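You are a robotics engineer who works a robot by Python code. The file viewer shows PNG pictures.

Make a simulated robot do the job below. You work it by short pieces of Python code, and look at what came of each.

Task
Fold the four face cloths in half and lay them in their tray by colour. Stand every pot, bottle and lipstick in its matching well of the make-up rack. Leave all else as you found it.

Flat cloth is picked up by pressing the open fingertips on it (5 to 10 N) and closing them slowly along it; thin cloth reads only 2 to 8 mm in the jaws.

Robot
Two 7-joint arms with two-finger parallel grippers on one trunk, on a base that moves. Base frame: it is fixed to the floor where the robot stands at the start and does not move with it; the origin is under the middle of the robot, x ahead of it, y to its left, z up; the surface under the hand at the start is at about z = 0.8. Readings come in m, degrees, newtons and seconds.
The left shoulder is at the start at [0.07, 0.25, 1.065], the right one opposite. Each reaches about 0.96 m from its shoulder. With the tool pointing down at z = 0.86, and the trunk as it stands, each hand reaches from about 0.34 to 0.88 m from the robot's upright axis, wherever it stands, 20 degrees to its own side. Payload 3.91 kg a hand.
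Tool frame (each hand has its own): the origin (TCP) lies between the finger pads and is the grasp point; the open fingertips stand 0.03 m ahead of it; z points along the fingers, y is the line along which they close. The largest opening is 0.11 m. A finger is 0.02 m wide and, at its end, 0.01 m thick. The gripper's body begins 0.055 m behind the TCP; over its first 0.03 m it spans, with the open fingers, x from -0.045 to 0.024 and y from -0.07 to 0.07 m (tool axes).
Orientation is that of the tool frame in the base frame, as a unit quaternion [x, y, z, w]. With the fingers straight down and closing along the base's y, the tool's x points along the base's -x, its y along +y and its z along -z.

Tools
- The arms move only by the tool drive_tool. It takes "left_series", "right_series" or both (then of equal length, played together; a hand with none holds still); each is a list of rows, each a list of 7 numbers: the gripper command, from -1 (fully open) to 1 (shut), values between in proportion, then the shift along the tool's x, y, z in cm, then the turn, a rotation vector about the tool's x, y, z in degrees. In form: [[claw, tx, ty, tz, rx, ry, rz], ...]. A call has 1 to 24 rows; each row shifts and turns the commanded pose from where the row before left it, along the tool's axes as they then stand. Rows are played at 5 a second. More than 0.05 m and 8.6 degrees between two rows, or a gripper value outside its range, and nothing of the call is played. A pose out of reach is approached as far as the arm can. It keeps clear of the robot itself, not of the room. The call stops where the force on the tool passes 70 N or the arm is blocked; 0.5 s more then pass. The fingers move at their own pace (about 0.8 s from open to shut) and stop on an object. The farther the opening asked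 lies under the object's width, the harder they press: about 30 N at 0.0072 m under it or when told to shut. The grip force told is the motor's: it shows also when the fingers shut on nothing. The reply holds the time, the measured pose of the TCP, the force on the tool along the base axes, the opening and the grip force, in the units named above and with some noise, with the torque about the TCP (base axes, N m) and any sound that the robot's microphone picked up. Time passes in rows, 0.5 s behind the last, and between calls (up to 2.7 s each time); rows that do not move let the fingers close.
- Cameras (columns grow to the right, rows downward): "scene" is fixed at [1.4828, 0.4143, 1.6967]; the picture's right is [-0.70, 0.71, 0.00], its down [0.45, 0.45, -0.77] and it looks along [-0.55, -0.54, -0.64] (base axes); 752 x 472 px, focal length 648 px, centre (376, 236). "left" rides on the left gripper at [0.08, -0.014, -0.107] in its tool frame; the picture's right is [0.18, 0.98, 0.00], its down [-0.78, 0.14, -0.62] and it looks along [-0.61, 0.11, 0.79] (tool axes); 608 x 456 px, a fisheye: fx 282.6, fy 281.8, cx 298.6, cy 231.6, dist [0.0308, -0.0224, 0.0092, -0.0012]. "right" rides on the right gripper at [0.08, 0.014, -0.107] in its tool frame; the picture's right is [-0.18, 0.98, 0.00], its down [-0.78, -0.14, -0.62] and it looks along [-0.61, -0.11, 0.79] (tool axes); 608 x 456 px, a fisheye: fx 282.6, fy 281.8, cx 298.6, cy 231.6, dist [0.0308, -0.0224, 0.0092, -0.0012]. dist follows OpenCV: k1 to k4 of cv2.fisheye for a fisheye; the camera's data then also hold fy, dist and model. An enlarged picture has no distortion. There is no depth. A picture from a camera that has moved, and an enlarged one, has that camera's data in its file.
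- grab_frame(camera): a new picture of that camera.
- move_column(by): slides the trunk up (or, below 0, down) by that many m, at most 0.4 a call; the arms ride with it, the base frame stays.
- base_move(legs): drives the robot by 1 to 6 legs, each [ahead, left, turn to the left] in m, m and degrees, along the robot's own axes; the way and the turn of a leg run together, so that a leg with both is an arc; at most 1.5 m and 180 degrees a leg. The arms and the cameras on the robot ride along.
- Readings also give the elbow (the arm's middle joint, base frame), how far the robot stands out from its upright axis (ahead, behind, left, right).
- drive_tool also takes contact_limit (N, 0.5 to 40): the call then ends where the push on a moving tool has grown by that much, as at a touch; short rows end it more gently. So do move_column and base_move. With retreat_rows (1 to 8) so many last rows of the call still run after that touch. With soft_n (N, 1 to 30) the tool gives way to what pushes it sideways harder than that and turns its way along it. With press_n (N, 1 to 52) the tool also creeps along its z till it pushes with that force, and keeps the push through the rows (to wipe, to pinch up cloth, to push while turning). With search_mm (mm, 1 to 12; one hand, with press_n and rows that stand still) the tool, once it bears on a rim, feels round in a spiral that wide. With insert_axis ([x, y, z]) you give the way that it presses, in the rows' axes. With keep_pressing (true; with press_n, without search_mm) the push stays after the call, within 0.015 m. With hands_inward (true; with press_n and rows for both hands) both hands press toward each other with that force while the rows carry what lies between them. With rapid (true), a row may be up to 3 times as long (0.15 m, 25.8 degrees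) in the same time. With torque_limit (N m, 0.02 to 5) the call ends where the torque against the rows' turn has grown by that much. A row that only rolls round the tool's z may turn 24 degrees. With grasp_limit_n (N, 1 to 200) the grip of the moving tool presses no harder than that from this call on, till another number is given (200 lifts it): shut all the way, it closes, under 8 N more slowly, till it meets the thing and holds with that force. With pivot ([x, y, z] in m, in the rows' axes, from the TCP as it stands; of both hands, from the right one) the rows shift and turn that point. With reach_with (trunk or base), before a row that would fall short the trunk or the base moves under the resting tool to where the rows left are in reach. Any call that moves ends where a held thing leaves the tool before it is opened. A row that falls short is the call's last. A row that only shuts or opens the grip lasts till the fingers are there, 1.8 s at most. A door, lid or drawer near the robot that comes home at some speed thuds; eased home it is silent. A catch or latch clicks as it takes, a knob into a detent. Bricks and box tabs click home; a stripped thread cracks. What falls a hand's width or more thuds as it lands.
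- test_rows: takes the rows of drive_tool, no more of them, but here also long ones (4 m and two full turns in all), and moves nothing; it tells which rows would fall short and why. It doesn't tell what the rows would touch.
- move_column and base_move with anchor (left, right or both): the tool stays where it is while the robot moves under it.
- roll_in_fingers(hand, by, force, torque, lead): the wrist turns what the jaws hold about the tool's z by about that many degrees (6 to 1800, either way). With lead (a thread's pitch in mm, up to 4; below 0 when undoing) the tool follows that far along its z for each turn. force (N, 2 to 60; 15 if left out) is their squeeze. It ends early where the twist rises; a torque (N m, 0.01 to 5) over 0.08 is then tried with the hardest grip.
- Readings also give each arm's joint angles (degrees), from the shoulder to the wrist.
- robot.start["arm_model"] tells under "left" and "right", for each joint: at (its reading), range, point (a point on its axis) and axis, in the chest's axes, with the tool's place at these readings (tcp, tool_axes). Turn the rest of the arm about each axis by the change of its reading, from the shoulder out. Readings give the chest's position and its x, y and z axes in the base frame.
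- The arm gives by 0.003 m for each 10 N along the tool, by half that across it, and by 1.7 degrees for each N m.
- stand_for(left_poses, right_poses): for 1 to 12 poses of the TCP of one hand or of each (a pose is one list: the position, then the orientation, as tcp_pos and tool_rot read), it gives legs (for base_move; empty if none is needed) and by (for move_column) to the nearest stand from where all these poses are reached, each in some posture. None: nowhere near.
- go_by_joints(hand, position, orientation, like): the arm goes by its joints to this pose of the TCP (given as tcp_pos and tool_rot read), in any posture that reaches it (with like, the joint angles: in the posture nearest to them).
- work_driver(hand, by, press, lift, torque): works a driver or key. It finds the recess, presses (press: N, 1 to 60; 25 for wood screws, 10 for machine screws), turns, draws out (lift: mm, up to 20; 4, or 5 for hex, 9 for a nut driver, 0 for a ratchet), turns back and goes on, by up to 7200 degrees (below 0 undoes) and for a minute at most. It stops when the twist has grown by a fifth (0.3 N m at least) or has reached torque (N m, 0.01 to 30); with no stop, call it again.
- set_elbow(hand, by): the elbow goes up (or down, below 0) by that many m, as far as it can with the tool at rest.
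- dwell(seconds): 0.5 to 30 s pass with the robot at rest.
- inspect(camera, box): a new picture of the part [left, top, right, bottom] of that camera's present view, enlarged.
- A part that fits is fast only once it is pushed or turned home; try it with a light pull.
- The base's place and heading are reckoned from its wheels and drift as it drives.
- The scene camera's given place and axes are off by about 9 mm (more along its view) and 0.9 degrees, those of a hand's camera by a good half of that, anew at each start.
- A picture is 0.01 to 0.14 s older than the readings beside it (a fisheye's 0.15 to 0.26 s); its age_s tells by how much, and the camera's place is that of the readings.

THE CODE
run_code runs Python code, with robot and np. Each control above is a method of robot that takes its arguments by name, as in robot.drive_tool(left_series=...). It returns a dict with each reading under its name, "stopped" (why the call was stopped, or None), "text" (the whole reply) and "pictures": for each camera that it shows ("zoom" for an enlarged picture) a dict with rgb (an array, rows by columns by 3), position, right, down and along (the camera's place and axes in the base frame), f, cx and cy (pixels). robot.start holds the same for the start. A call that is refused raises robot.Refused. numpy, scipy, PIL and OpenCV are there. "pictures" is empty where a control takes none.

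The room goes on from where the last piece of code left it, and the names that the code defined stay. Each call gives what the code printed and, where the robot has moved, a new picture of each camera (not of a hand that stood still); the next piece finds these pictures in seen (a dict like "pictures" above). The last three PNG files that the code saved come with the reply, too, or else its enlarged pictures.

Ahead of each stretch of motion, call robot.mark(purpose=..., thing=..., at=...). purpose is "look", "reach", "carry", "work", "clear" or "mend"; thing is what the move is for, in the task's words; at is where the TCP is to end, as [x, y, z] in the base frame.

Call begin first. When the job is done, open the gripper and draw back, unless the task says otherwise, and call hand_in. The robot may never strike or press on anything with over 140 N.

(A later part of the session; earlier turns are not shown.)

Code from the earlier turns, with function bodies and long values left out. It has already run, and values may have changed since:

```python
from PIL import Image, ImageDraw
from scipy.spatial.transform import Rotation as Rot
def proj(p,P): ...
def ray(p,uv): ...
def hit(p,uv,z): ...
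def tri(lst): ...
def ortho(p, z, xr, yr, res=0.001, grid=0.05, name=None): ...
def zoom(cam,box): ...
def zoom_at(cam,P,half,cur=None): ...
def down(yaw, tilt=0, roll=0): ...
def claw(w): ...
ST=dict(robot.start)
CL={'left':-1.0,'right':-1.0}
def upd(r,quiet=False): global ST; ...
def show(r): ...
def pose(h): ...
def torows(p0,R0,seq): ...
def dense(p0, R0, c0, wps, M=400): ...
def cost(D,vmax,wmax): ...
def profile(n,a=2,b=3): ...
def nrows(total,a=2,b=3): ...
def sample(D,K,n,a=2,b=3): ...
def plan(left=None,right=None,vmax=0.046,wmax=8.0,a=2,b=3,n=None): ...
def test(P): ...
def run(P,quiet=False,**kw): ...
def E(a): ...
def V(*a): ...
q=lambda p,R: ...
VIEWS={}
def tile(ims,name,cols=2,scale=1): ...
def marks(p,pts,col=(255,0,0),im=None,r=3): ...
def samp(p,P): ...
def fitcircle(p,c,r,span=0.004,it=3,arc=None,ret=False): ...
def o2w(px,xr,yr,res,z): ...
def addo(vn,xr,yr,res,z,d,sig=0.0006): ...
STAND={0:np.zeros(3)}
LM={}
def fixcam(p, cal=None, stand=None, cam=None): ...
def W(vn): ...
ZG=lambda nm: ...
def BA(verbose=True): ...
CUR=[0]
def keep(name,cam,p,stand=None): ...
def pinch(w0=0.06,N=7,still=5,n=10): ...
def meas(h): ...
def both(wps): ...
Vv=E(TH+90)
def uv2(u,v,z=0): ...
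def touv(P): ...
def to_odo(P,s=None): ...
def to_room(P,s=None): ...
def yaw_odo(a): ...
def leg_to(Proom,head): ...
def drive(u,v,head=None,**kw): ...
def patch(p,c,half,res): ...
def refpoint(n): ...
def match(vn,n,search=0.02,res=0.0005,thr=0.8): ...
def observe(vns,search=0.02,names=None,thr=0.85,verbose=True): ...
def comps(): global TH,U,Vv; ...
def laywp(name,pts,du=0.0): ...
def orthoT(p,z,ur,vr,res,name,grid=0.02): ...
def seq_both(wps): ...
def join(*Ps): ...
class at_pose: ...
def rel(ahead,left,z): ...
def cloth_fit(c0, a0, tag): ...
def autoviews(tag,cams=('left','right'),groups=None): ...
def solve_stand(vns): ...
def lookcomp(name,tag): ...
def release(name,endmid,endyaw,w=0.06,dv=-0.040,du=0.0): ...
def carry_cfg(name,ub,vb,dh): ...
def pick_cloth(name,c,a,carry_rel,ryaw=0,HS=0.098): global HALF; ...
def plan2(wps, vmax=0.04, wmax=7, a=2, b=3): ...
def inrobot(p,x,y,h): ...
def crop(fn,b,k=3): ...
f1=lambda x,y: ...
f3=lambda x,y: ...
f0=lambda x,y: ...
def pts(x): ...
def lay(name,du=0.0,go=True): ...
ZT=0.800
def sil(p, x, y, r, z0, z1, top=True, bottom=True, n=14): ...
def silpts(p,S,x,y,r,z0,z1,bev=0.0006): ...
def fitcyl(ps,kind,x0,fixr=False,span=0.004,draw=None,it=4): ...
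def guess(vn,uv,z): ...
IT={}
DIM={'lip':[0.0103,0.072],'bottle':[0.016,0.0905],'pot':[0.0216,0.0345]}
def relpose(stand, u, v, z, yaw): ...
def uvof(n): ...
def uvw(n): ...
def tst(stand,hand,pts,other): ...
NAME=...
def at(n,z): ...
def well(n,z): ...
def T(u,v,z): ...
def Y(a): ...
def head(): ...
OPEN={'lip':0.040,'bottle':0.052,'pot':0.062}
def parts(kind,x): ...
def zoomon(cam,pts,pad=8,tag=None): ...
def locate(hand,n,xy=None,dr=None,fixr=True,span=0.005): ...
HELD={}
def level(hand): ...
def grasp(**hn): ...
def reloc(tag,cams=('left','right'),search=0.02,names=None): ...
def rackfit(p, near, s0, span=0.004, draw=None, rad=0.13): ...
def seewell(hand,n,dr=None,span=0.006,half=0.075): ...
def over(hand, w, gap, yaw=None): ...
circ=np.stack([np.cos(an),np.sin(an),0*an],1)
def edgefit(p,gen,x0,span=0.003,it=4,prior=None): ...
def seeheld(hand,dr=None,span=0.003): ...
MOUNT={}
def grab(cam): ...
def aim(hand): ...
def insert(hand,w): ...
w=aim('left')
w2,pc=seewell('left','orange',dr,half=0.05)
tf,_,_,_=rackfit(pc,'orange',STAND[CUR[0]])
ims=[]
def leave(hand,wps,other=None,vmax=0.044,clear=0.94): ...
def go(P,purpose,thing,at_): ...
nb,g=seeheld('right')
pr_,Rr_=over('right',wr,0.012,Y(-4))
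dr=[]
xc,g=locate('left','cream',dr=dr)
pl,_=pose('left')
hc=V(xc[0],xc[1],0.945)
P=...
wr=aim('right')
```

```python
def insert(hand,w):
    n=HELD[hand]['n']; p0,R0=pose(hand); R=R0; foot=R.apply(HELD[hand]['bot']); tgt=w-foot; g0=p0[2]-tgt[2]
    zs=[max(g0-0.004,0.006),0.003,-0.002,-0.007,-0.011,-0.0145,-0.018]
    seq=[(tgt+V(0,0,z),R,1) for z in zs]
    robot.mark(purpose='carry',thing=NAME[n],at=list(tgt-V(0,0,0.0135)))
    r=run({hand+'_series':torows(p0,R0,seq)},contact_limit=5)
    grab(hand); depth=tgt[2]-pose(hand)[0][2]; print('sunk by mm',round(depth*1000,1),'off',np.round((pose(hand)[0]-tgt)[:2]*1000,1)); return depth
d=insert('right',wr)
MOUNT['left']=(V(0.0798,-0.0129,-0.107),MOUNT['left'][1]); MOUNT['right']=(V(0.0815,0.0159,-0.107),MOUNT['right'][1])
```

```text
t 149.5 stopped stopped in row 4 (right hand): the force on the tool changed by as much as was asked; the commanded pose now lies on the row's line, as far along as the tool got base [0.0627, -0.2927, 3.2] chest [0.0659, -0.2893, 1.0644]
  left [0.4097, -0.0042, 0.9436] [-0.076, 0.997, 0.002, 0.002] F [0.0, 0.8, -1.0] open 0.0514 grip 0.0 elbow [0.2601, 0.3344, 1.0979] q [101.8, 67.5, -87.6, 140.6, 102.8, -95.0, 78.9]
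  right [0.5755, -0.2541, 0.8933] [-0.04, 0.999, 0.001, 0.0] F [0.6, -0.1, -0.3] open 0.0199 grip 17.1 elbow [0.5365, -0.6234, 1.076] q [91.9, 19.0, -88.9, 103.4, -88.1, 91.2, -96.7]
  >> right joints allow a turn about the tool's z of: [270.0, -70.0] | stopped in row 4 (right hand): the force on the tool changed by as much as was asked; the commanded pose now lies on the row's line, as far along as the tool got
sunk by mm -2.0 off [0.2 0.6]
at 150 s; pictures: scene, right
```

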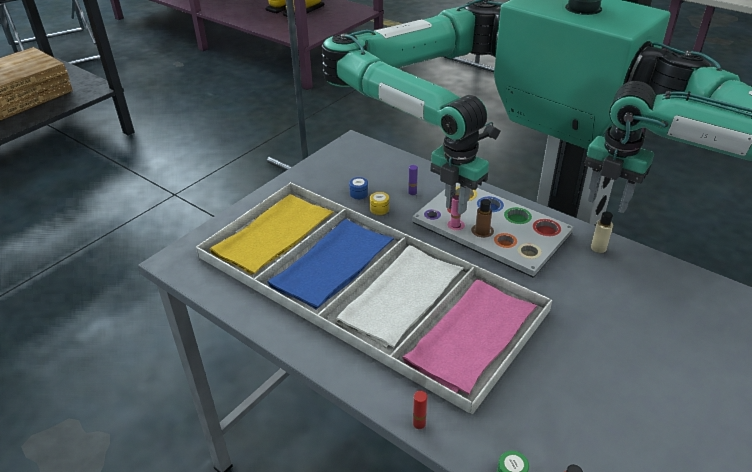

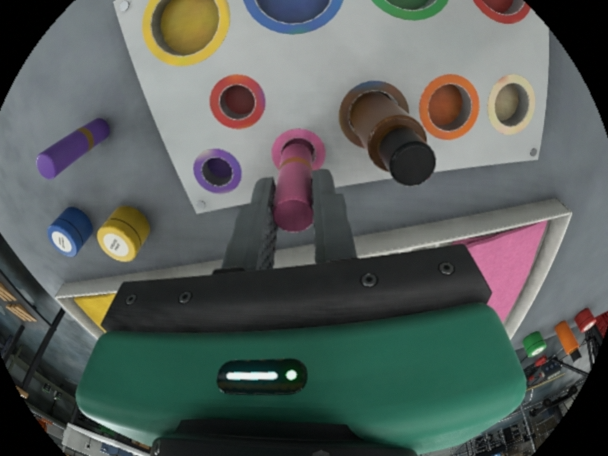

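```python
wr=aim('right'); a=zoom('right',[265,120,335,190]); Image.fromarray(a['rgb']).save('a.png')
```

```text
held foot [ 0.5 -0.1 73.9] 0.86 top [0.3 0.1 1.9] 1.0
pinkl well [ 0.5745 -0.2523  0.8185] shift [-2.7  1.3 -0. ] [-0.38  0.01  0.42] good 0.92 297
foot minus well, mm [ 1.  -1.4  2.4] lean [-0.04  0.02]
at 150 s; pictures: aim_right.png, a.png
```

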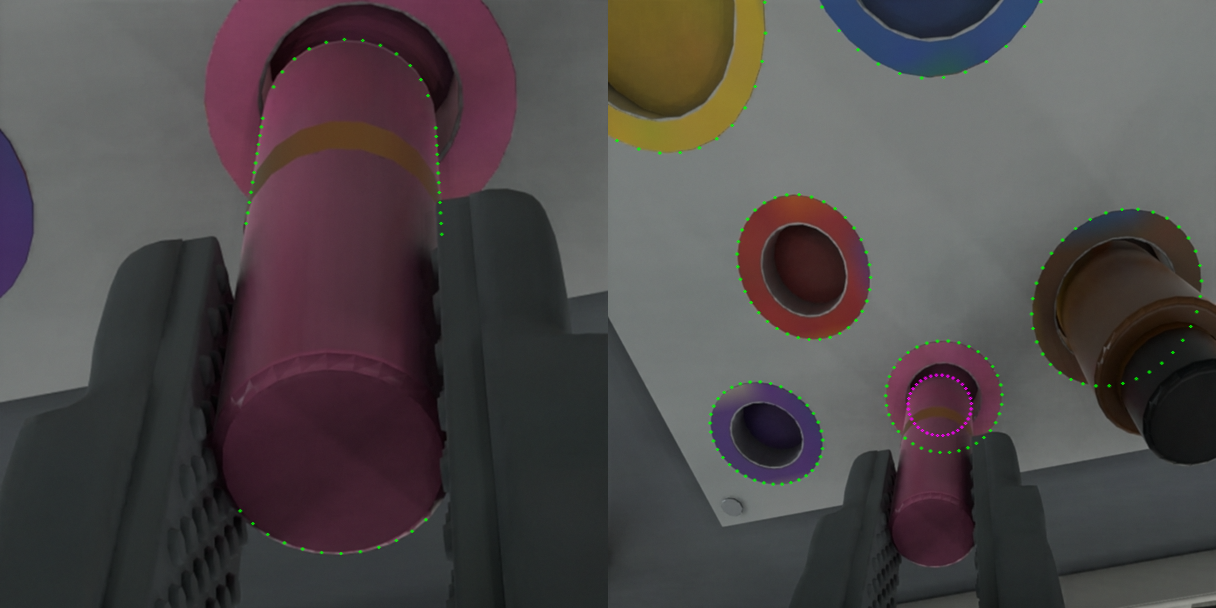

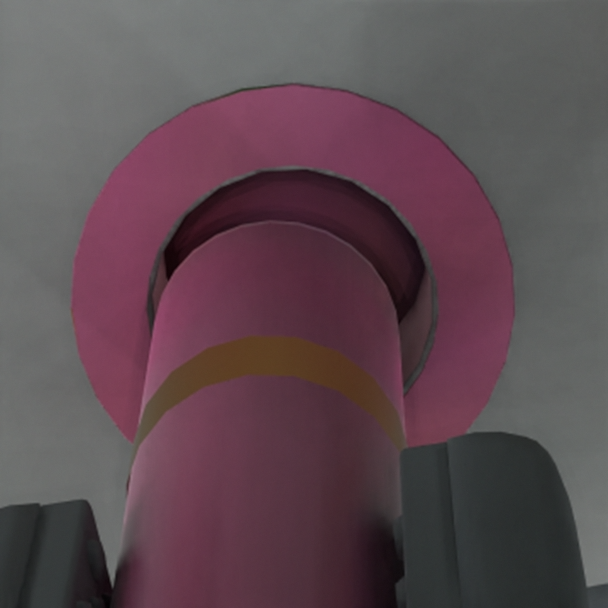

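```python
def insert(hand,w,purpose='carry'):
    n=HELD[hand]['n']; p0,R0=pose(hand); R=R0; foot=R.apply(HELD[hand]['bot']); tgt=w-foot; g0=p0[2]-tgt[2]
    zs=([max(g0-0.004,0.005),0.003] if g0>0.006 else [g0,g0-0.001])+[-0.002,-0.007,-0.011,-0.0145,-0.018]
    seq=[(tgt+V(0,0,z),R,1) for z in zs]
    robot.mark(purpose=purpose,thing=NAME[n],at=list(tgt-V(0,0,0.0135)))
    r=run({hand+'_series':torows(p0,R0,seq)},contact_limit=5)
    grab(hand); depth=tgt[2]-pose(hand)[0][2]; print('sunk by mm',round(depth*1000,1),'off',np.round((pose(hand)[0]-tgt)[:2]*1000,1)); return depth
wr=aim('right'); d=insert('right',wr+V(-0.0005,0,0),'mend')
```

```text
held foot [ 0.5 -0.2 73.9] 0.83 top [ 0.4 -0.   1.9] 1.0
pinkl well [ 0.5745 -0.2524  0.8187] shift [-2.7  1.2  0.2] [-0.34  0.31  0.01] good 0.87 298
foot minus well, mm [ 1.  -1.4  2.2] lean [-0.04  0.02]
t 151.5 stopped stopped in row 7 (right hand): the force on the tool changed by as much as was asked; the commanded pose now lies on the row's line, as far along as the tool got base [0.0627, -0.2927, 3.2] chest [0.0657, -0.2893, 1.0645]
  left [0.4095, -0.0041, 0.9437] [-0.076, 0.997, 0.002, 0.002] F [-0.1, -0.7, 0.2] open 0.0514 grip 0.0 elbow [0.2601, 0.3344, 1.0979] q [101.8, 67.5, -87.6, 140.6, 102.8, -95.0, 78.9]
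  right [0.5733, -0.2517, 0.8803] [-0.04, 0.999, 0.0, -0.001] F [-0.3, 0.3, 0.0] open 0.0199 grip 18.0 elbow [0.5374, -0.6198, 1.0705] q [90.8, 18.8, -89.7, 103.3, -89.2, 90.4, -96.5]
  >> right joints allow a turn about the tool's z of: [270.0, -70.0] | stopped in row 7 (right hand): the force on the tool changed by as much as was asked; the commanded pose now lies on the row's line, as far along as the tool got
sunk by mm 12.1 off [ 0.5 -1.9]
at 152 s; pictures: scene, right, aim_right.png
```

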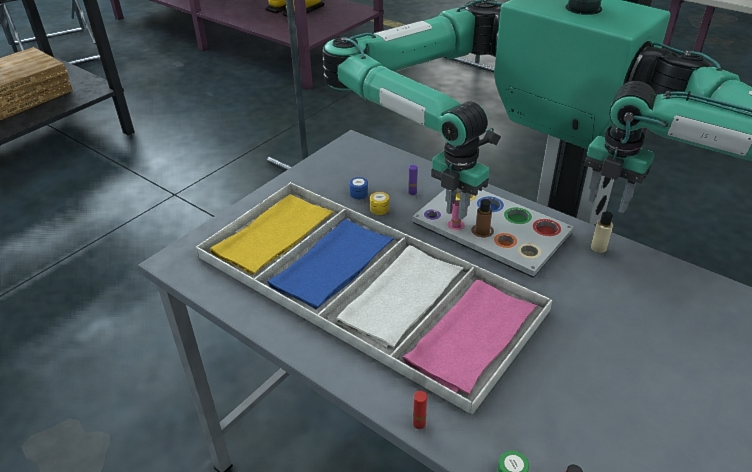

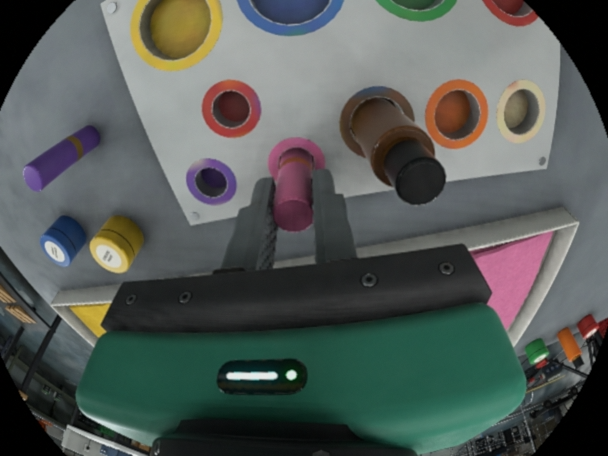

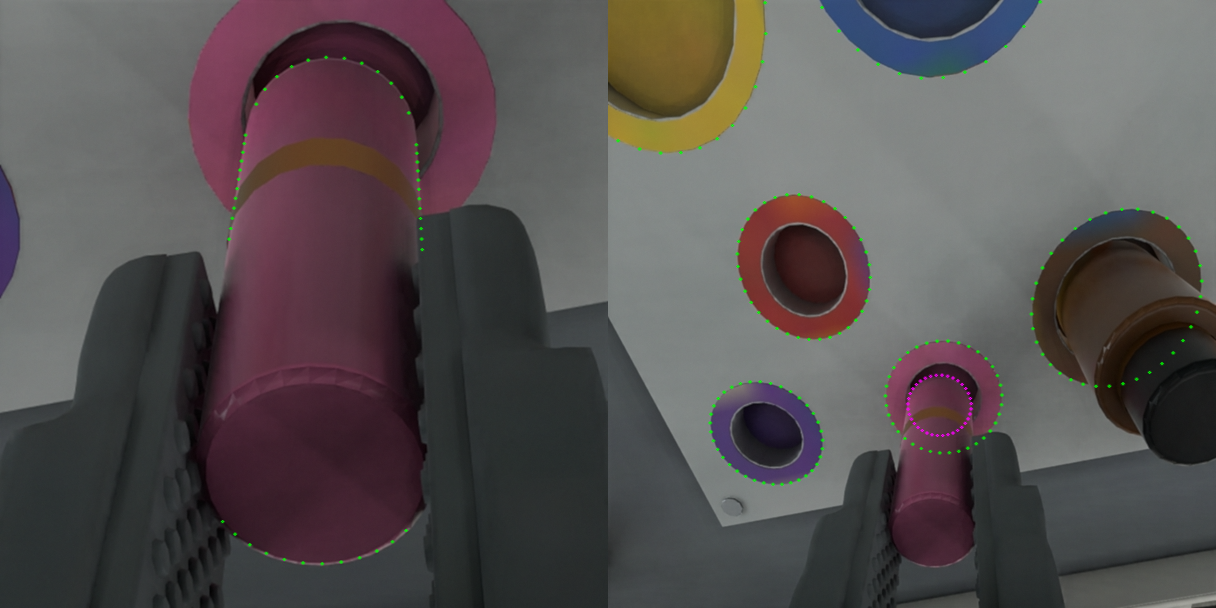

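```python
grab('right'); xp,g=locate('right','purplel'); pr,_=pose('right'); hp=V(xp[0],xp[1],0.925)
P=leave('right',[(0.75*pr*V(1,1,0)+0.25*hp*V(1,1,0)+V(0,0,0.935),None,None),(hp,Y(-4),claw(0.04))])
r=go(P,'reach','purple lipstick',hp-V(0,0,0.05))
```

```text
purplel at [ 0.5317 -0.4202  0.0103  0.072 ] shift mm [-4.1 -0.3] good 0.91
9 rows: every row is in reach
t 154.2 stopped None base [0.0627, -0.2926, 3.2] chest [0.0653, -0.2896, 1.0645]
  left [0.4095, -0.0046, 0.9439] [-0.076, 0.997, 0.002, 0.002] F [0.4, -0.3, -0.4] open 0.0514 grip 0.1 elbow [0.2601, 0.3344, 1.0979] q [101.8, 67.5, -87.6, 140.6, 102.7, -95.0, 78.8]
  right [0.5303, -0.4202, 0.9228] [-0.04, 0.999, 0.002, 0.001] F [0.0, -0.2, 0.2] open 0.0399 grip 0.0 elbow [0.4591, -0.7841, 1.0824] q [93.5, 44.8, -85.3, 123.5, -84.2, 94.3, -102.0]
  >> right joints allow a turn about the tool's z of: [270.0, -70.0]
at 154 s; pictures: scene, right, 296_zoom.png
```

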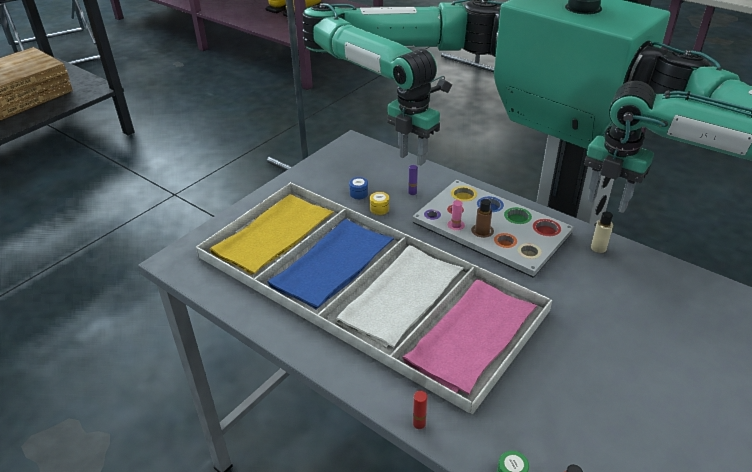

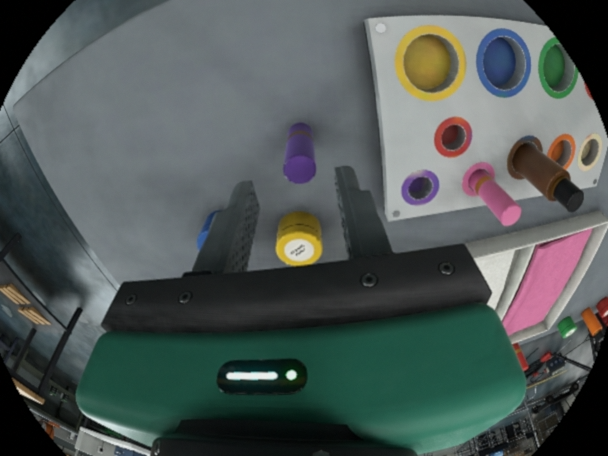

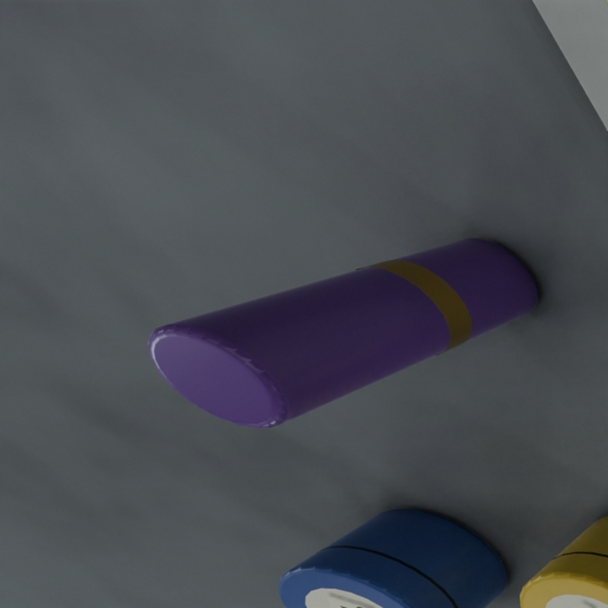

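```python
dr=[]; grab('left'); grab('right'); xc,g1=locate('left','cream',xc,dr=dr); xp,g2=locate('right','purplel',xp,dr=dr); tile(dr,'a.png',2,1.6)
```

```text
cream at [4.087e-01 3.000e-04 1.600e-02 9.050e-02] shift mm [-0.8  2.5] good 0.94
purplel at [ 0.5301 -0.4198  0.0103  0.072 ] shift mm [-1.6  0.3] good 0.79
at 154 s; pictures: a.png
```

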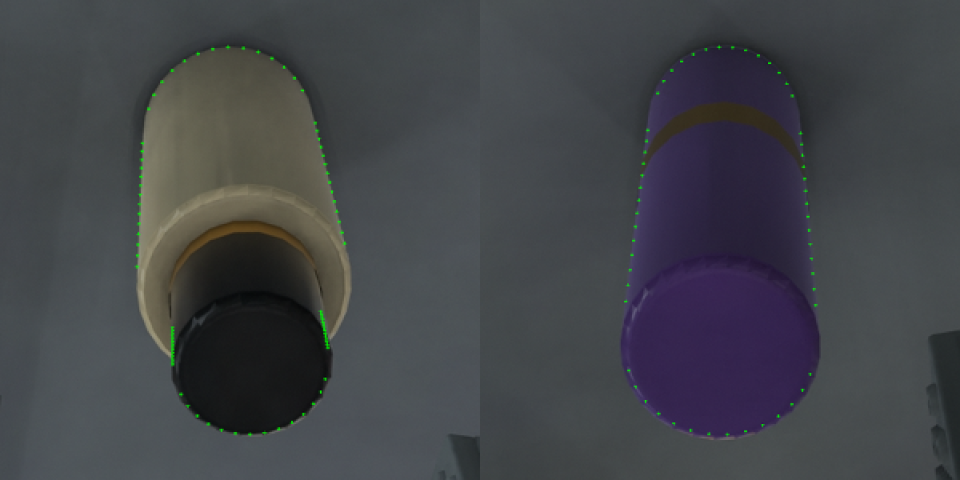

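```python
r=grasp(left=('cream',xc),right=('purplel',xp))
```

```text
t 156.9 stopped None base [0.0627, -0.2927, 3.2] chest [0.0653, -0.2896, 1.0645]
  left [0.4073, 0.0024, 0.8748] [-0.075, 0.997, 0.001, 0.0] F [-0.3, -0.1, -0.4] open 0.0308 grip 17.8 elbow [0.2525, 0.3412, 1.0712] q [92.6, 69.4, -92.6, 141.9, 90.3, -89.3, 77.6]
  right [0.5275, -0.4164, 0.876] [-0.04, 0.999, 0.001, -0.002] F [-0.4, -0.5, 0.6] open 0.0201 grip 18.1 elbow [0.4606, -0.7822, 1.0568] q [88.9, 44.3, -88.1, 124.1, -90.0, 91.3, -101.3]
  >> left joints allow a turn about the tool's z of: [250.0, -90.0] | right joints allow a turn about the tool's z of: [270.0, -70.0]
cream at [0.4069 0.0014 0.016  0.0905] shift mm [-1.8  1.1] good 0.81
left bottom in the tool frame [ 1.  -0.  73.7] axis [ 3.0e-04  1.5e-03 -1.0e+00]
purplel at [ 0.5311 -0.4174  0.0103  0.072 ] shift mm [1.  2.4] good 0.64
right bottom in the tool frame [-1.9 -0.4 77.4] axis [ 0.0015  0.0015 -1.    ]
at 157 s; pictures: scene, right, left, a.png
```

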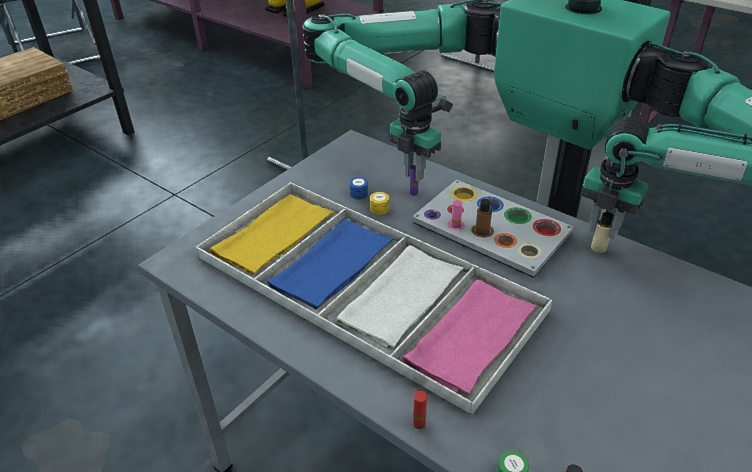

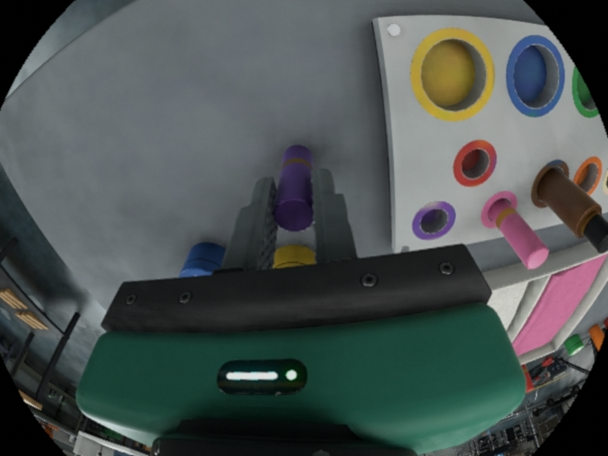

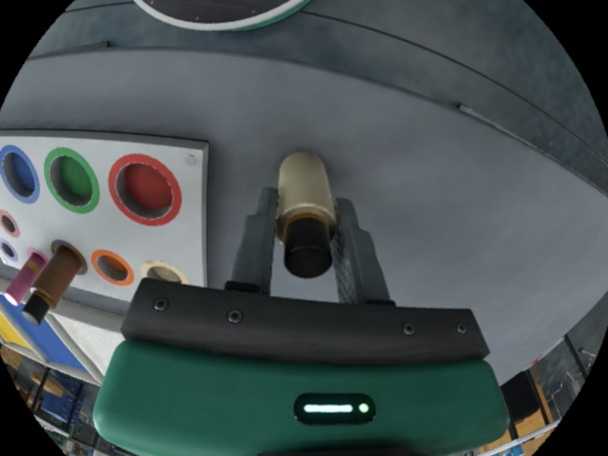

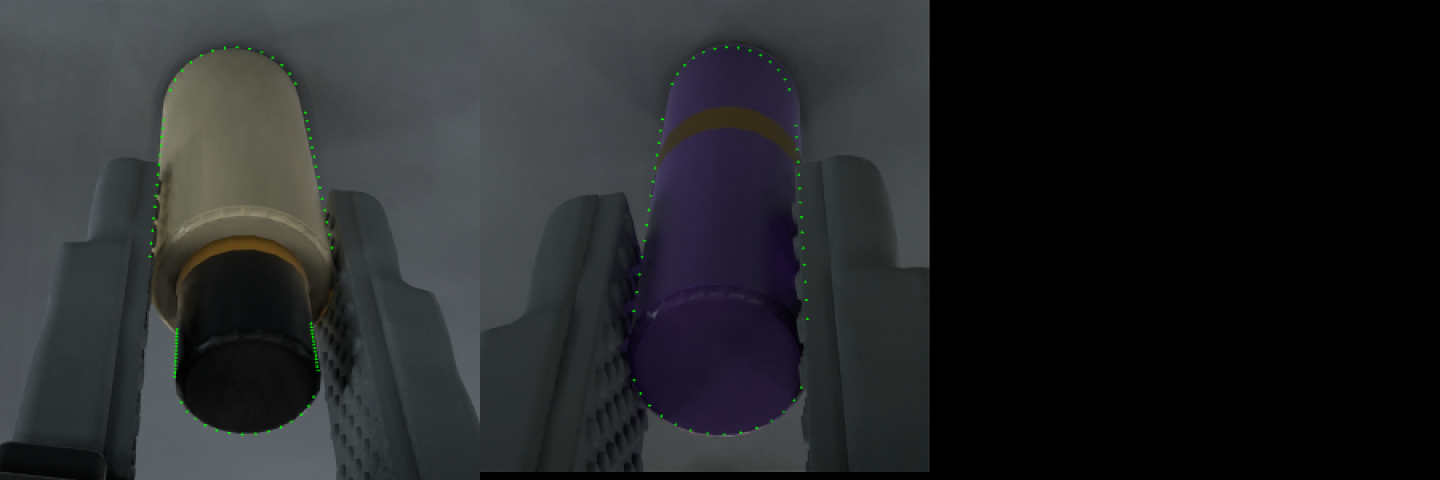

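```python
def seeheld(hand,dr=None,span=0.003,solvez=False):
    H=HELD[hand]; k=IT[H['n']]['kind']; r,h=DIM[k]; pt,Rt=pose(hand); b=pt+Rt.apply(H['bot'])
    p=fixcam(zoomon(hand,[b+V(a,c,z) for a in (-r,r) for c in (-r,r) for z in (0,h)],6)); pt,Rt=pose(hand)
    hs={'pot':0.016,'lip':0.036,'bottle':0.04}[k]; S=sil(p,0,0,r,0,0,False,True,12)
    rt=0.0106 if k=='bottle' else r; S2=[s for s in sil(p,0,0,r,0,0,True,False,16) if s[0]=='t' and abs(s[1])<62]
    def one(bot):
        b=pt+Rt.apply(bot); gb=lambda x:silpts(p,S,x[0],x[1],r,b[2],b[2]+hs); gt=lambda x:silpts(p,S2,x[0],x[1],rt,b[2],b[2]+h)
        xb,g1=edgefit(p,gb,b[:2],span); xt,g2=edgefit(p,gt,b[:2],span)
        return Rt.inv().apply(V(xb[0],xb[1],b[2])-pt),Rt.inv().apply(V(xt[0],xt[1],b[2]+h)-pt),g1,g2,np.r_[gb(xb)[0],gt(xt)[0]]
    nb,nt,g1,g2,pts=one(H['bot'])
    if solvez and g1>0.55 and g2>0.6:
        slope=(0.081+rt)/(0.107+nt[2])-(0.081-r)/(0.107+nb[2]); dz=0.8*(nt[0]-nb[0])/slope
        print('  foot-top',np.round((nt-nb)[:2]*1000,1),'dz',round(dz*1000,1))
        nb,nt,g1,g2,pts=one(nb+V(0,0,np.clip(dz,-0.004,0.004)))
    print('held foot',np.round(nb*1000,1),round(g1,2),'top',np.round(nt*1000,1),round(g2,2))
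    if dr is not None: dr.append(marks(p,pts,(0,255,0),r=1))
    return nb,g1
def carry_wps(hand,w,zc,yaw=None,gap=0.007,via=None):
    p,R=pose(hand); pw,Rw=over(hand,w,gap,yaw); d=(pw-p)*V(1,1,0); L=np.linalg.norm(d); e=d/L; s=min(0.04,0.25*L)
    up=max(zc-p[2],0.02); Z=lambda q,z:V(q[0],q[1],z)
    return [(p+V(0,0,0.55*up),R,None),(Z(p+s*e,zc),None,None)]+(via or [])+[(Z(pw-s*e,zc),Rw,None),(Z(pw,pw[2]+0.55*(zc-pw[2])),Rw,None),(pw,Rw,None)]
dr=[]
for h in ('left','right'): nb,g=seeheld(h,dr,solvez=True); HELD[h]['bot']=nb
wl,_=seewell('left','red',dr); wl=wl+well('cream',0)-well('red',0); wr,_=seewell('right','purplel',dr); tile(dr,'a.png',2)
wl[2]=wr[2]=0.8185
L_=carry_wps('left',wl,0.93); R_=carry_wps('right',wr,0.93)
r=go(plan(left=L_,right=R_,vmax=0.032,a=2,b=4),'carry','cream bottle and purple lipstick',L_[-1][0]-V(0,0,0.02))
```

```text
foot-top [0.7 0.6] dz 0.8
held foot [ 0.3 -0.3 74.5] 0.89 top [  0.4   0.4 -16. ] 1.0
  foot-top [-0.6 -0.6] dz -1.1
held foot [-1.1  0.4 76.3] 0.72 top [-1.2 -0.2  4.3] 1.0
red well [ 0.446  -0.1066  0.8175] shift [-2.5  1.5 -1. ] [-0.38 -0.   -0.13] good 0.79 256
purplel well [ 0.5815 -0.3146  0.8186] shift [-3.4  0.5  0.2] [-0.3  -0.02 -0.03] good 0.96 251
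10 rows: every row is in reach
t 159.4 stopped None base [0.0627, -0.2927, 3.2] chest [0.0657, -0.2905, 1.0644]
  left [0.5363, -0.0875, 0.9004] [-0.075, 0.997, 0.001, 0.0] F [-0.1, -0.1, -1.0] open 0.0308 grip 17.7 elbow [0.39, 0.2576, 1.0929] q [95.5, 46.1, -91.7, 120.1, 94.2, -90.1, 79.2]
  right [0.5811, -0.3156, 0.8992] [-0.04, 0.999, 0.001, -0.002] F [-0.4, -0.4, -1.2] open 0.02 grip 17.3 elbow [0.5204, -0.683, 1.0736] q [91.8, 27.7, -87.9, 108.4, -87.6, 92.2, -100.4]
  >> left joints allow a turn about the tool's z of: [250.0, -90.0] | right joints allow a turn about the tool's z of: [270.0, -70.0]
at 159 s; pictures: scene, right, left, a.png
```

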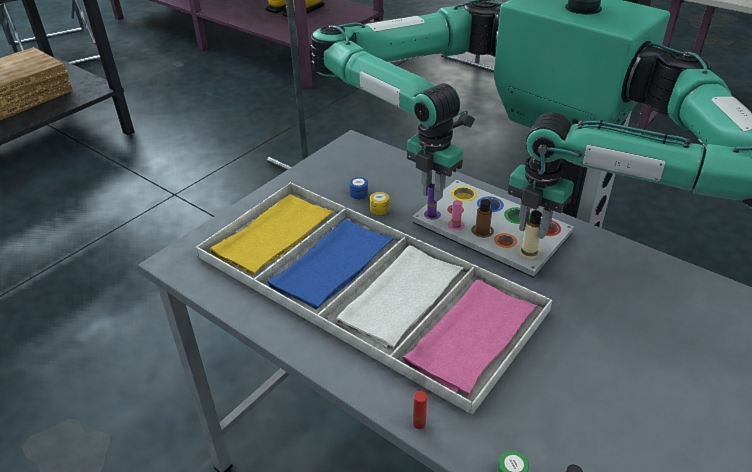

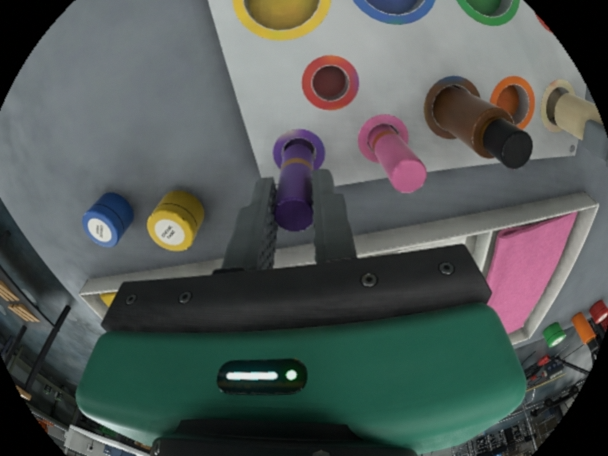

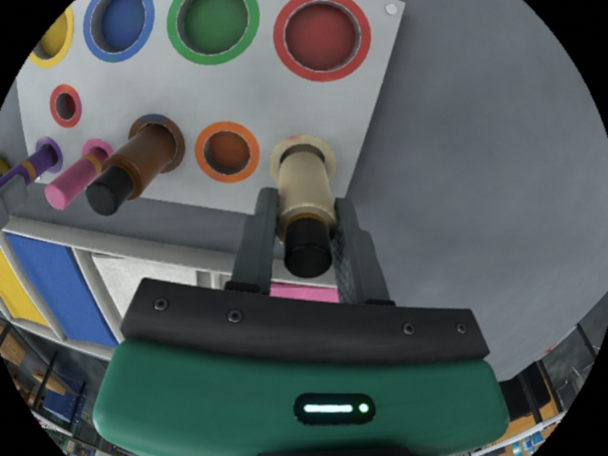

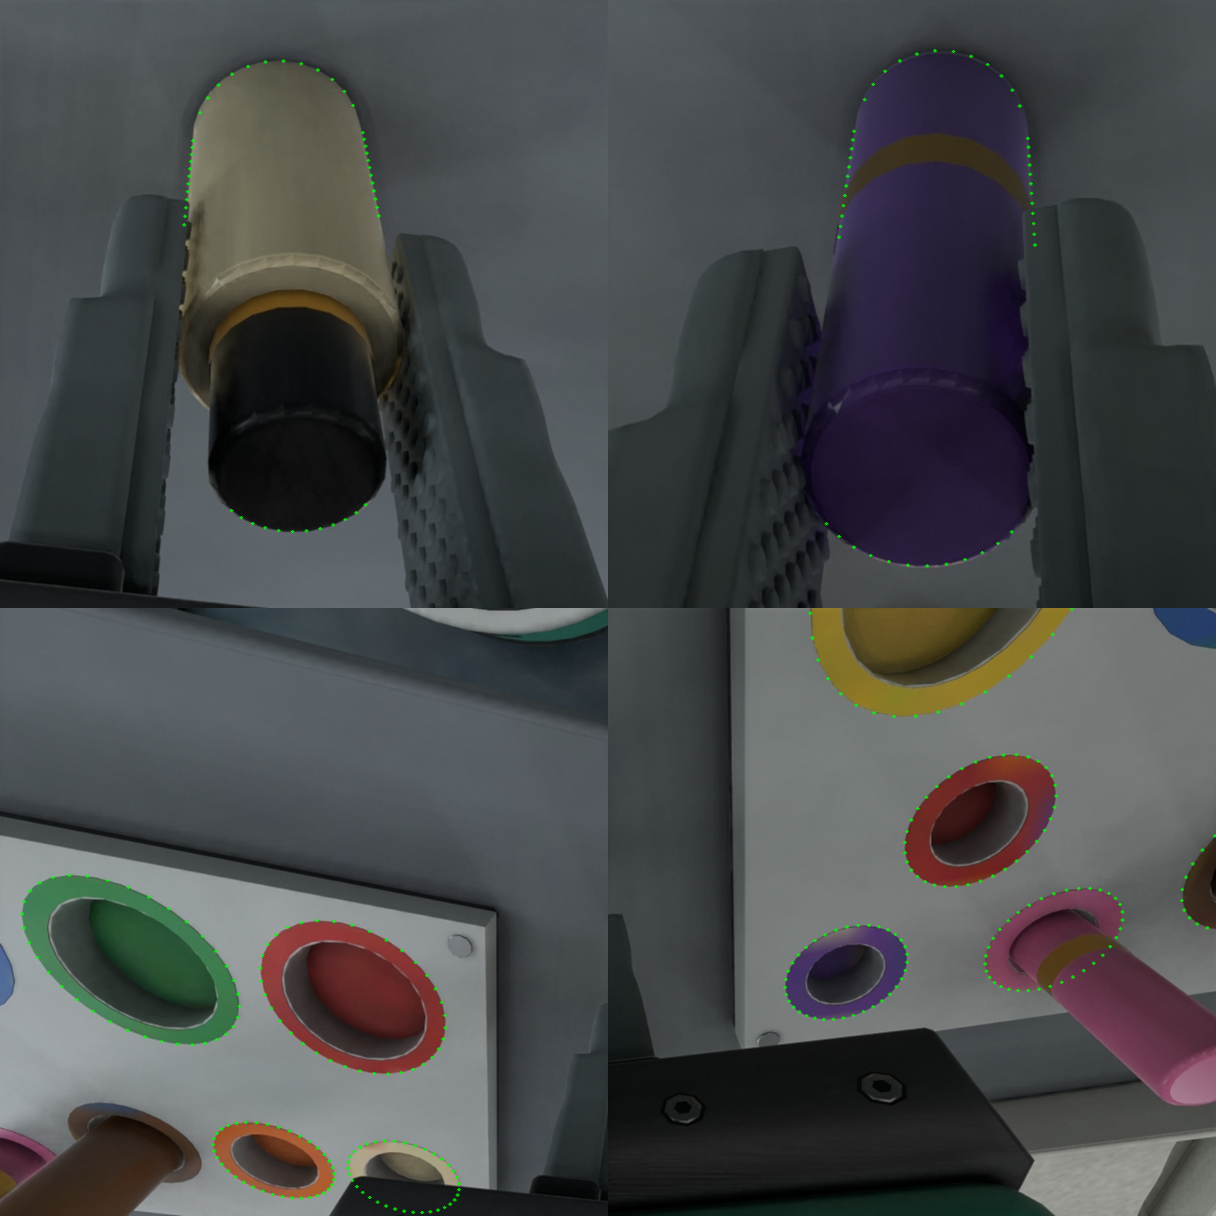

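```python
wl=aim('left'); wr=aim('right')
```

```text
held foot [ 0.4 -0.3 74.5] 0.92 top [  0.4   0.4 -16. ] 1.0
cream well [ 0.5352 -0.0884  0.8178] shift [-3.4  1.4 -0.9] [-0.35 -0.   -0.  ] good 0.79 217
foot minus well, mm [0.9 0.4 8.6] lean [-0.   -0.05]
held foot [-1.   0.3 76.3] 0.83 top [-1.1 -0.2  4.3] 1.0
purplel well [ 0.5821 -0.3158  0.8168] shift [-2.8 -0.7 -1.6] [-0.38 -0.01 -0.01] good 0.91 207
foot minus well, mm [ 0.4 -0.8  6.3] lean [0.08 0.16]
at 159 s; pictures: aim_left.png, aim_right.png
```

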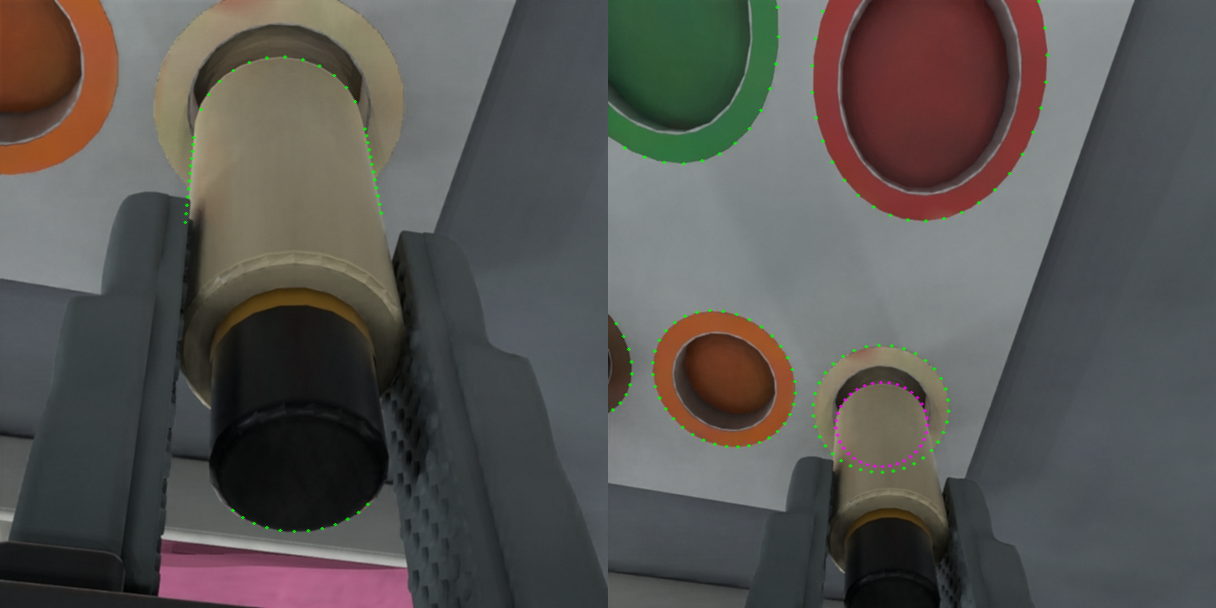

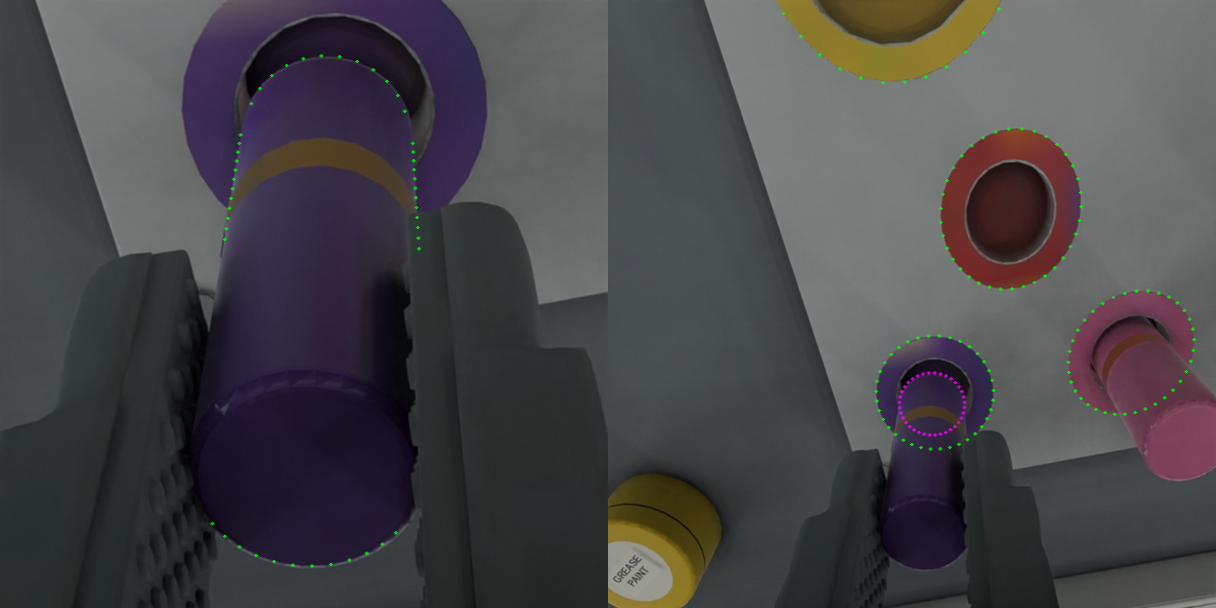

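```python
dl=insert('left',wl)
wr=aim('right'); dr_=insert('right',wr)
```

```text
t 161.4 stopped stopped in row 7 (left hand): the force on the tool changed by as much as was asked; the commanded pose now lies on the row's line, as far along as the tool got base [0.0627, -0.2927, 3.2] chest [0.0656, -0.2905, 1.0644]
  left [0.5366, -0.0883, 0.8803] [-0.075, 0.997, 0.001, 0.0] F [-0.3, 1.0, -0.1] open 0.0307 grip 17.9 elbow [0.3899, 0.2531, 1.0818] q [93.4, 46.0, -92.7, 120.2, 91.7, -88.6, 79.4]
  right [0.5811, -0.3157, 0.8994] [-0.04, 0.999, 0.001, -0.002] F [-0.3, 0.9, 0.1] open 0.02 grip 18.2 elbow [0.5204, -0.683, 1.0736] q [91.8, 27.7, -87.9, 108.4, -87.6, 92.2, -100.5]
  >> left joints allow a turn about the tool's z of: [250.0, -90.0] | stopped in row 7 (left hand): the force on the tool changed by as much as was asked; the commanded pose now lies on the row's line, as far along as the tool got
sunk by mm 12.1 off [-0.4 -2. ]
held foot [-1.   0.3 76.3] 0.89 top [-1.1 -0.2  4.3] 1.0
purplel well [ 0.5821 -0.3154  0.8179] shift [-2.8 -0.3 -0.5] [-0.34 -0.01 -0.  ] good 0.93 206
foot minus well, mm [ 0.5 -1.2  5.4] lean [0.09 0.16]
t 163.4 stopped stopped in row 7 (right hand): the force on the tool changed by as much as was asked; the commanded pose now lies on the row's line, as far along as the tool got base [0.0627, -0.2927, 3.2] chest [0.0657, -0.2905, 1.0643]
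  left [0.5368, -0.0883, 0.8803] [-0.075, 0.997, 0.001, 0.0] F [0.4, -0.4, 0.2] open 0.0307 grip 17.8 elbow [0.3925, 0.2521, 1.0806] q [93.4, 45.9, -92.7, 120.2, 91.7, -88.7, 79.4]
  right [0.5804, -0.3158, 0.8824] [-0.04, 0.999, 0.001, -0.002] F [0.6, 0.7, -0.4] open 0.02 grip 17.3 elbow [0.5192, -0.6804, 1.0695] q [90.4, 27.6, -88.8, 108.4, -89.3, 91.1, -100.3]
  >> right joints allow a turn about the tool's z of: [270.0, -70.0] | stopped in row 7 (right hand): the force on the tool changed by as much as was asked; the commanded pose now lies on the row's line, as far along as the tool got
sunk by mm 12.4 off [0.7 0.7]
at 163 s; pictures: scene, right, left, aim_right.png
```

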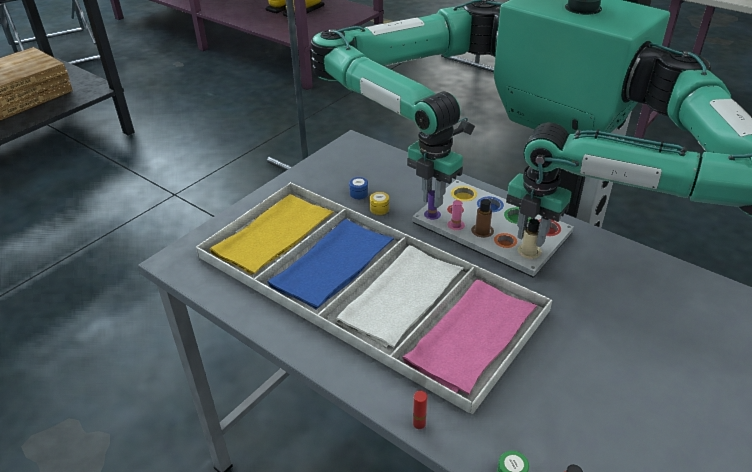

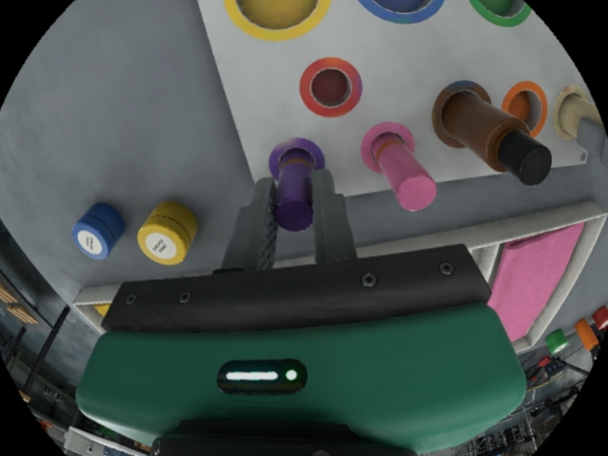

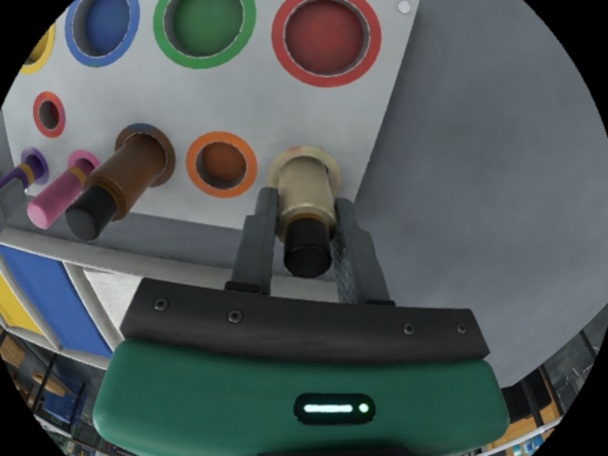

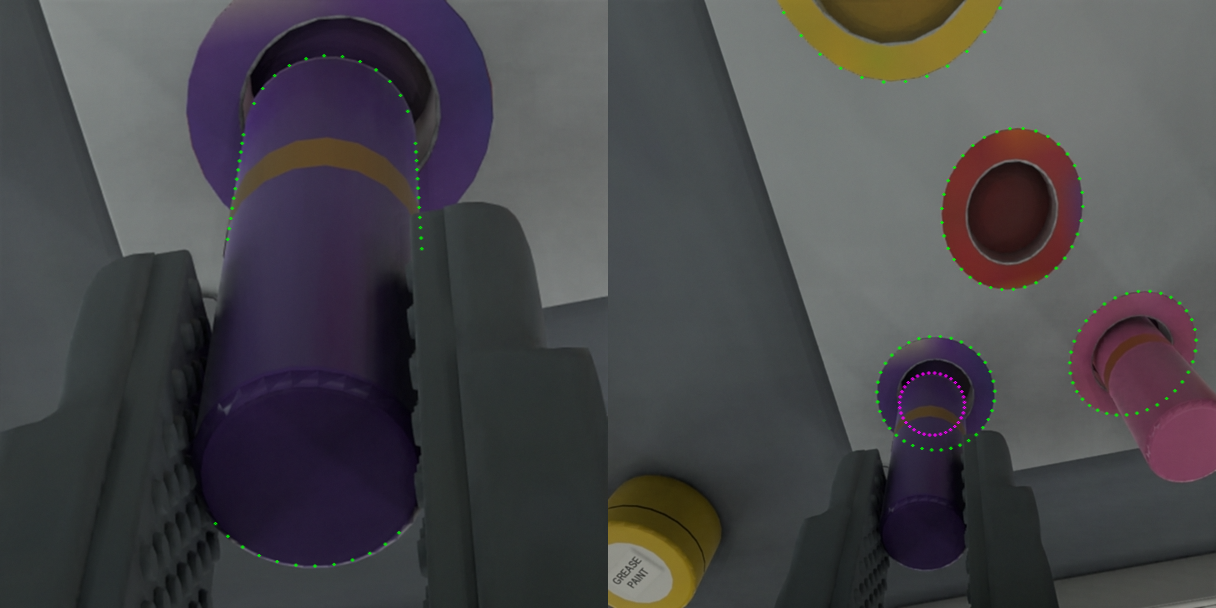

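```python
def leave2(**hw):
    W_={}; old=dict(CL); cs={}
    for hand,wps in hw.items():
        n=HELD[hand]['n']; c=claw(2*DIM[IT[n]['kind']][0]+0.012); p,R=pose(hand); CL[hand]=c; cs[hand]=c
        W_[hand]=[(p+V(0,0,0.012),R,c),(V(p[0],p[1],ZT+0.005+DIM[IT[n]['kind']][1]+0.036),R,c)]+wps
    P=plan(**W_,vmax=0.044,a=2,b=3); CL.update(old)
    return {h+'_series':[[cs[h],0,0,0,0,0,0]]+P[h+'_series'] for h in hw}
OPEN['pot']=0.058
grab('left'); grab('right'); xy_,g=locate('right','yellow'); pr,_=pose('right'); pl,_=pose('left'); hy=V(xy_[0],xy_[1],0.90)
SL=(0.06,-0.05,-40); hl,Rl=relpose(SL,*uvof('redl'),0.965,-15)
mix=lambda a,b,f,z:V(*((1-f)*a[:2]+f*b[:2]),z)
P=leave2(left=[(mix(pl,hl,0.1,0.96),None,None),(hl,Rl,claw(0.04))],right=[(mix(pr,hy,0.3,0.928),None,None),(mix(pr,hy,0.8,0.922),Y(5),None),(hy,Y(5),claw(0.058))])
r=go(P,'reach','yellow pot',hy-V(0,0,0.05))
```

```text
yellow at [ 0.6317 -0.4288  0.0216  0.0345] shift mm [-4.9  0.6] good 0.97
16 rows: every row is in reach
t 168.2 stopped None base [0.0627, -0.2927, 3.2] chest [0.0662, -0.2903, 1.0644]
  left [0.7846, 0.302, 0.9665] [-0.241, 0.97, 0.001, 0.0] F [-0.7, -0.5, 0.4] open 0.0403 grip 0.1 elbow [0.4239, 0.2193, 1.1086] q [98.0, 39.3, -89.9, 33.2, 88.9, -97.8, 18.3]
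  right [0.6302, -0.4263, 0.9002] [-0.116, 0.993, 0.0, -0.003] F [-0.6, -0.2, 0.2] open 0.058 grip 0.1 elbow [0.4752, -0.7638, 1.0733] q [90.7, 41.2, -86.5, 106.7, -88.4, 93.6, -124.4]
  >> left joints allow a turn about the tool's z of: [190.0, -150.0] | right joints allow a turn about the tool's z of: [290.0, -40.0]
at 168 s; pictures: scene, right, left, 346_zoom.png
```

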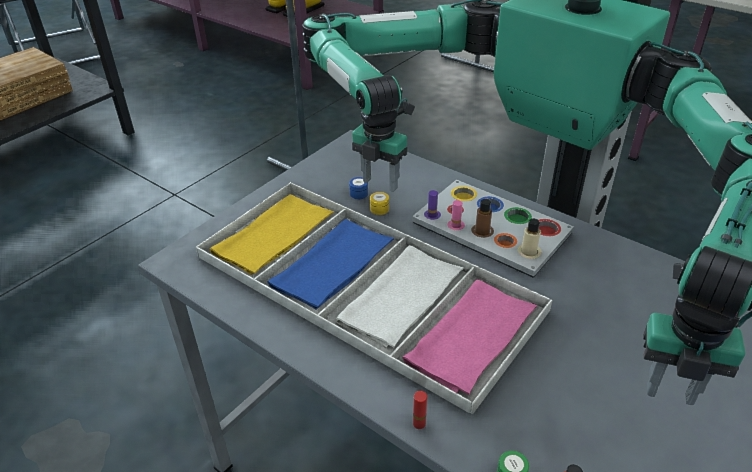

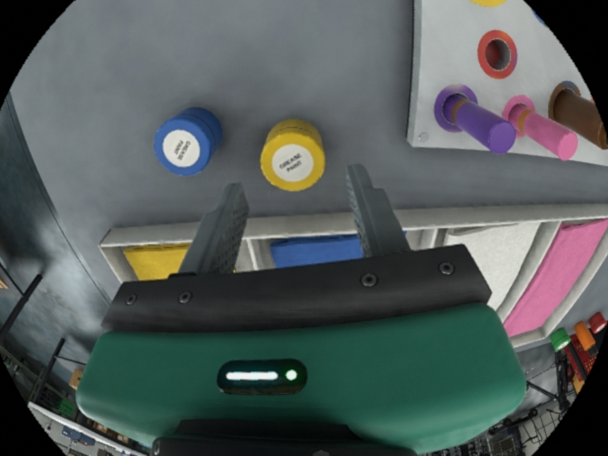

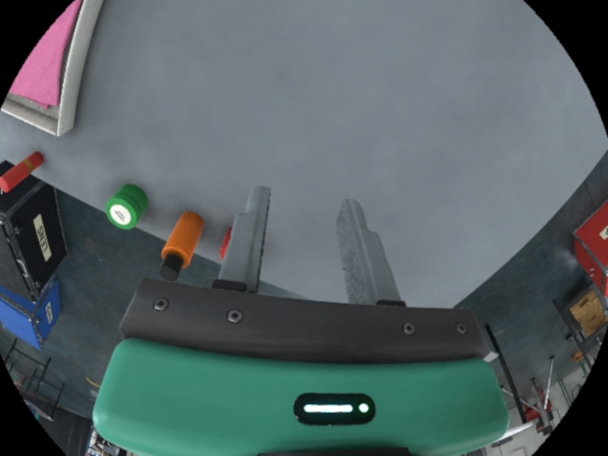

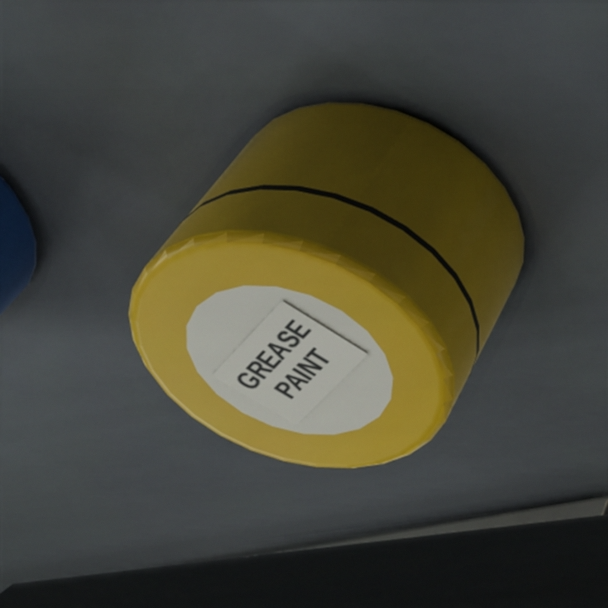

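```python
dr=[]; grab('right'); xy_,g1=locate('right','yellow',xy_,dr=dr); xb_,g2=locate('right','blue',dr=dr); tile(dr,'a.png',2,1.6)
```

```text
yellow at [ 0.6334 -0.4308  0.0216  0.0345] shift mm [ 1.7 -2.1] good 0.83
blue at [ 0.6245 -0.5083  0.0216  0.0345] shift mm [-3.5 -1.2] good 1.0
at 168 s; pictures: a.png
```

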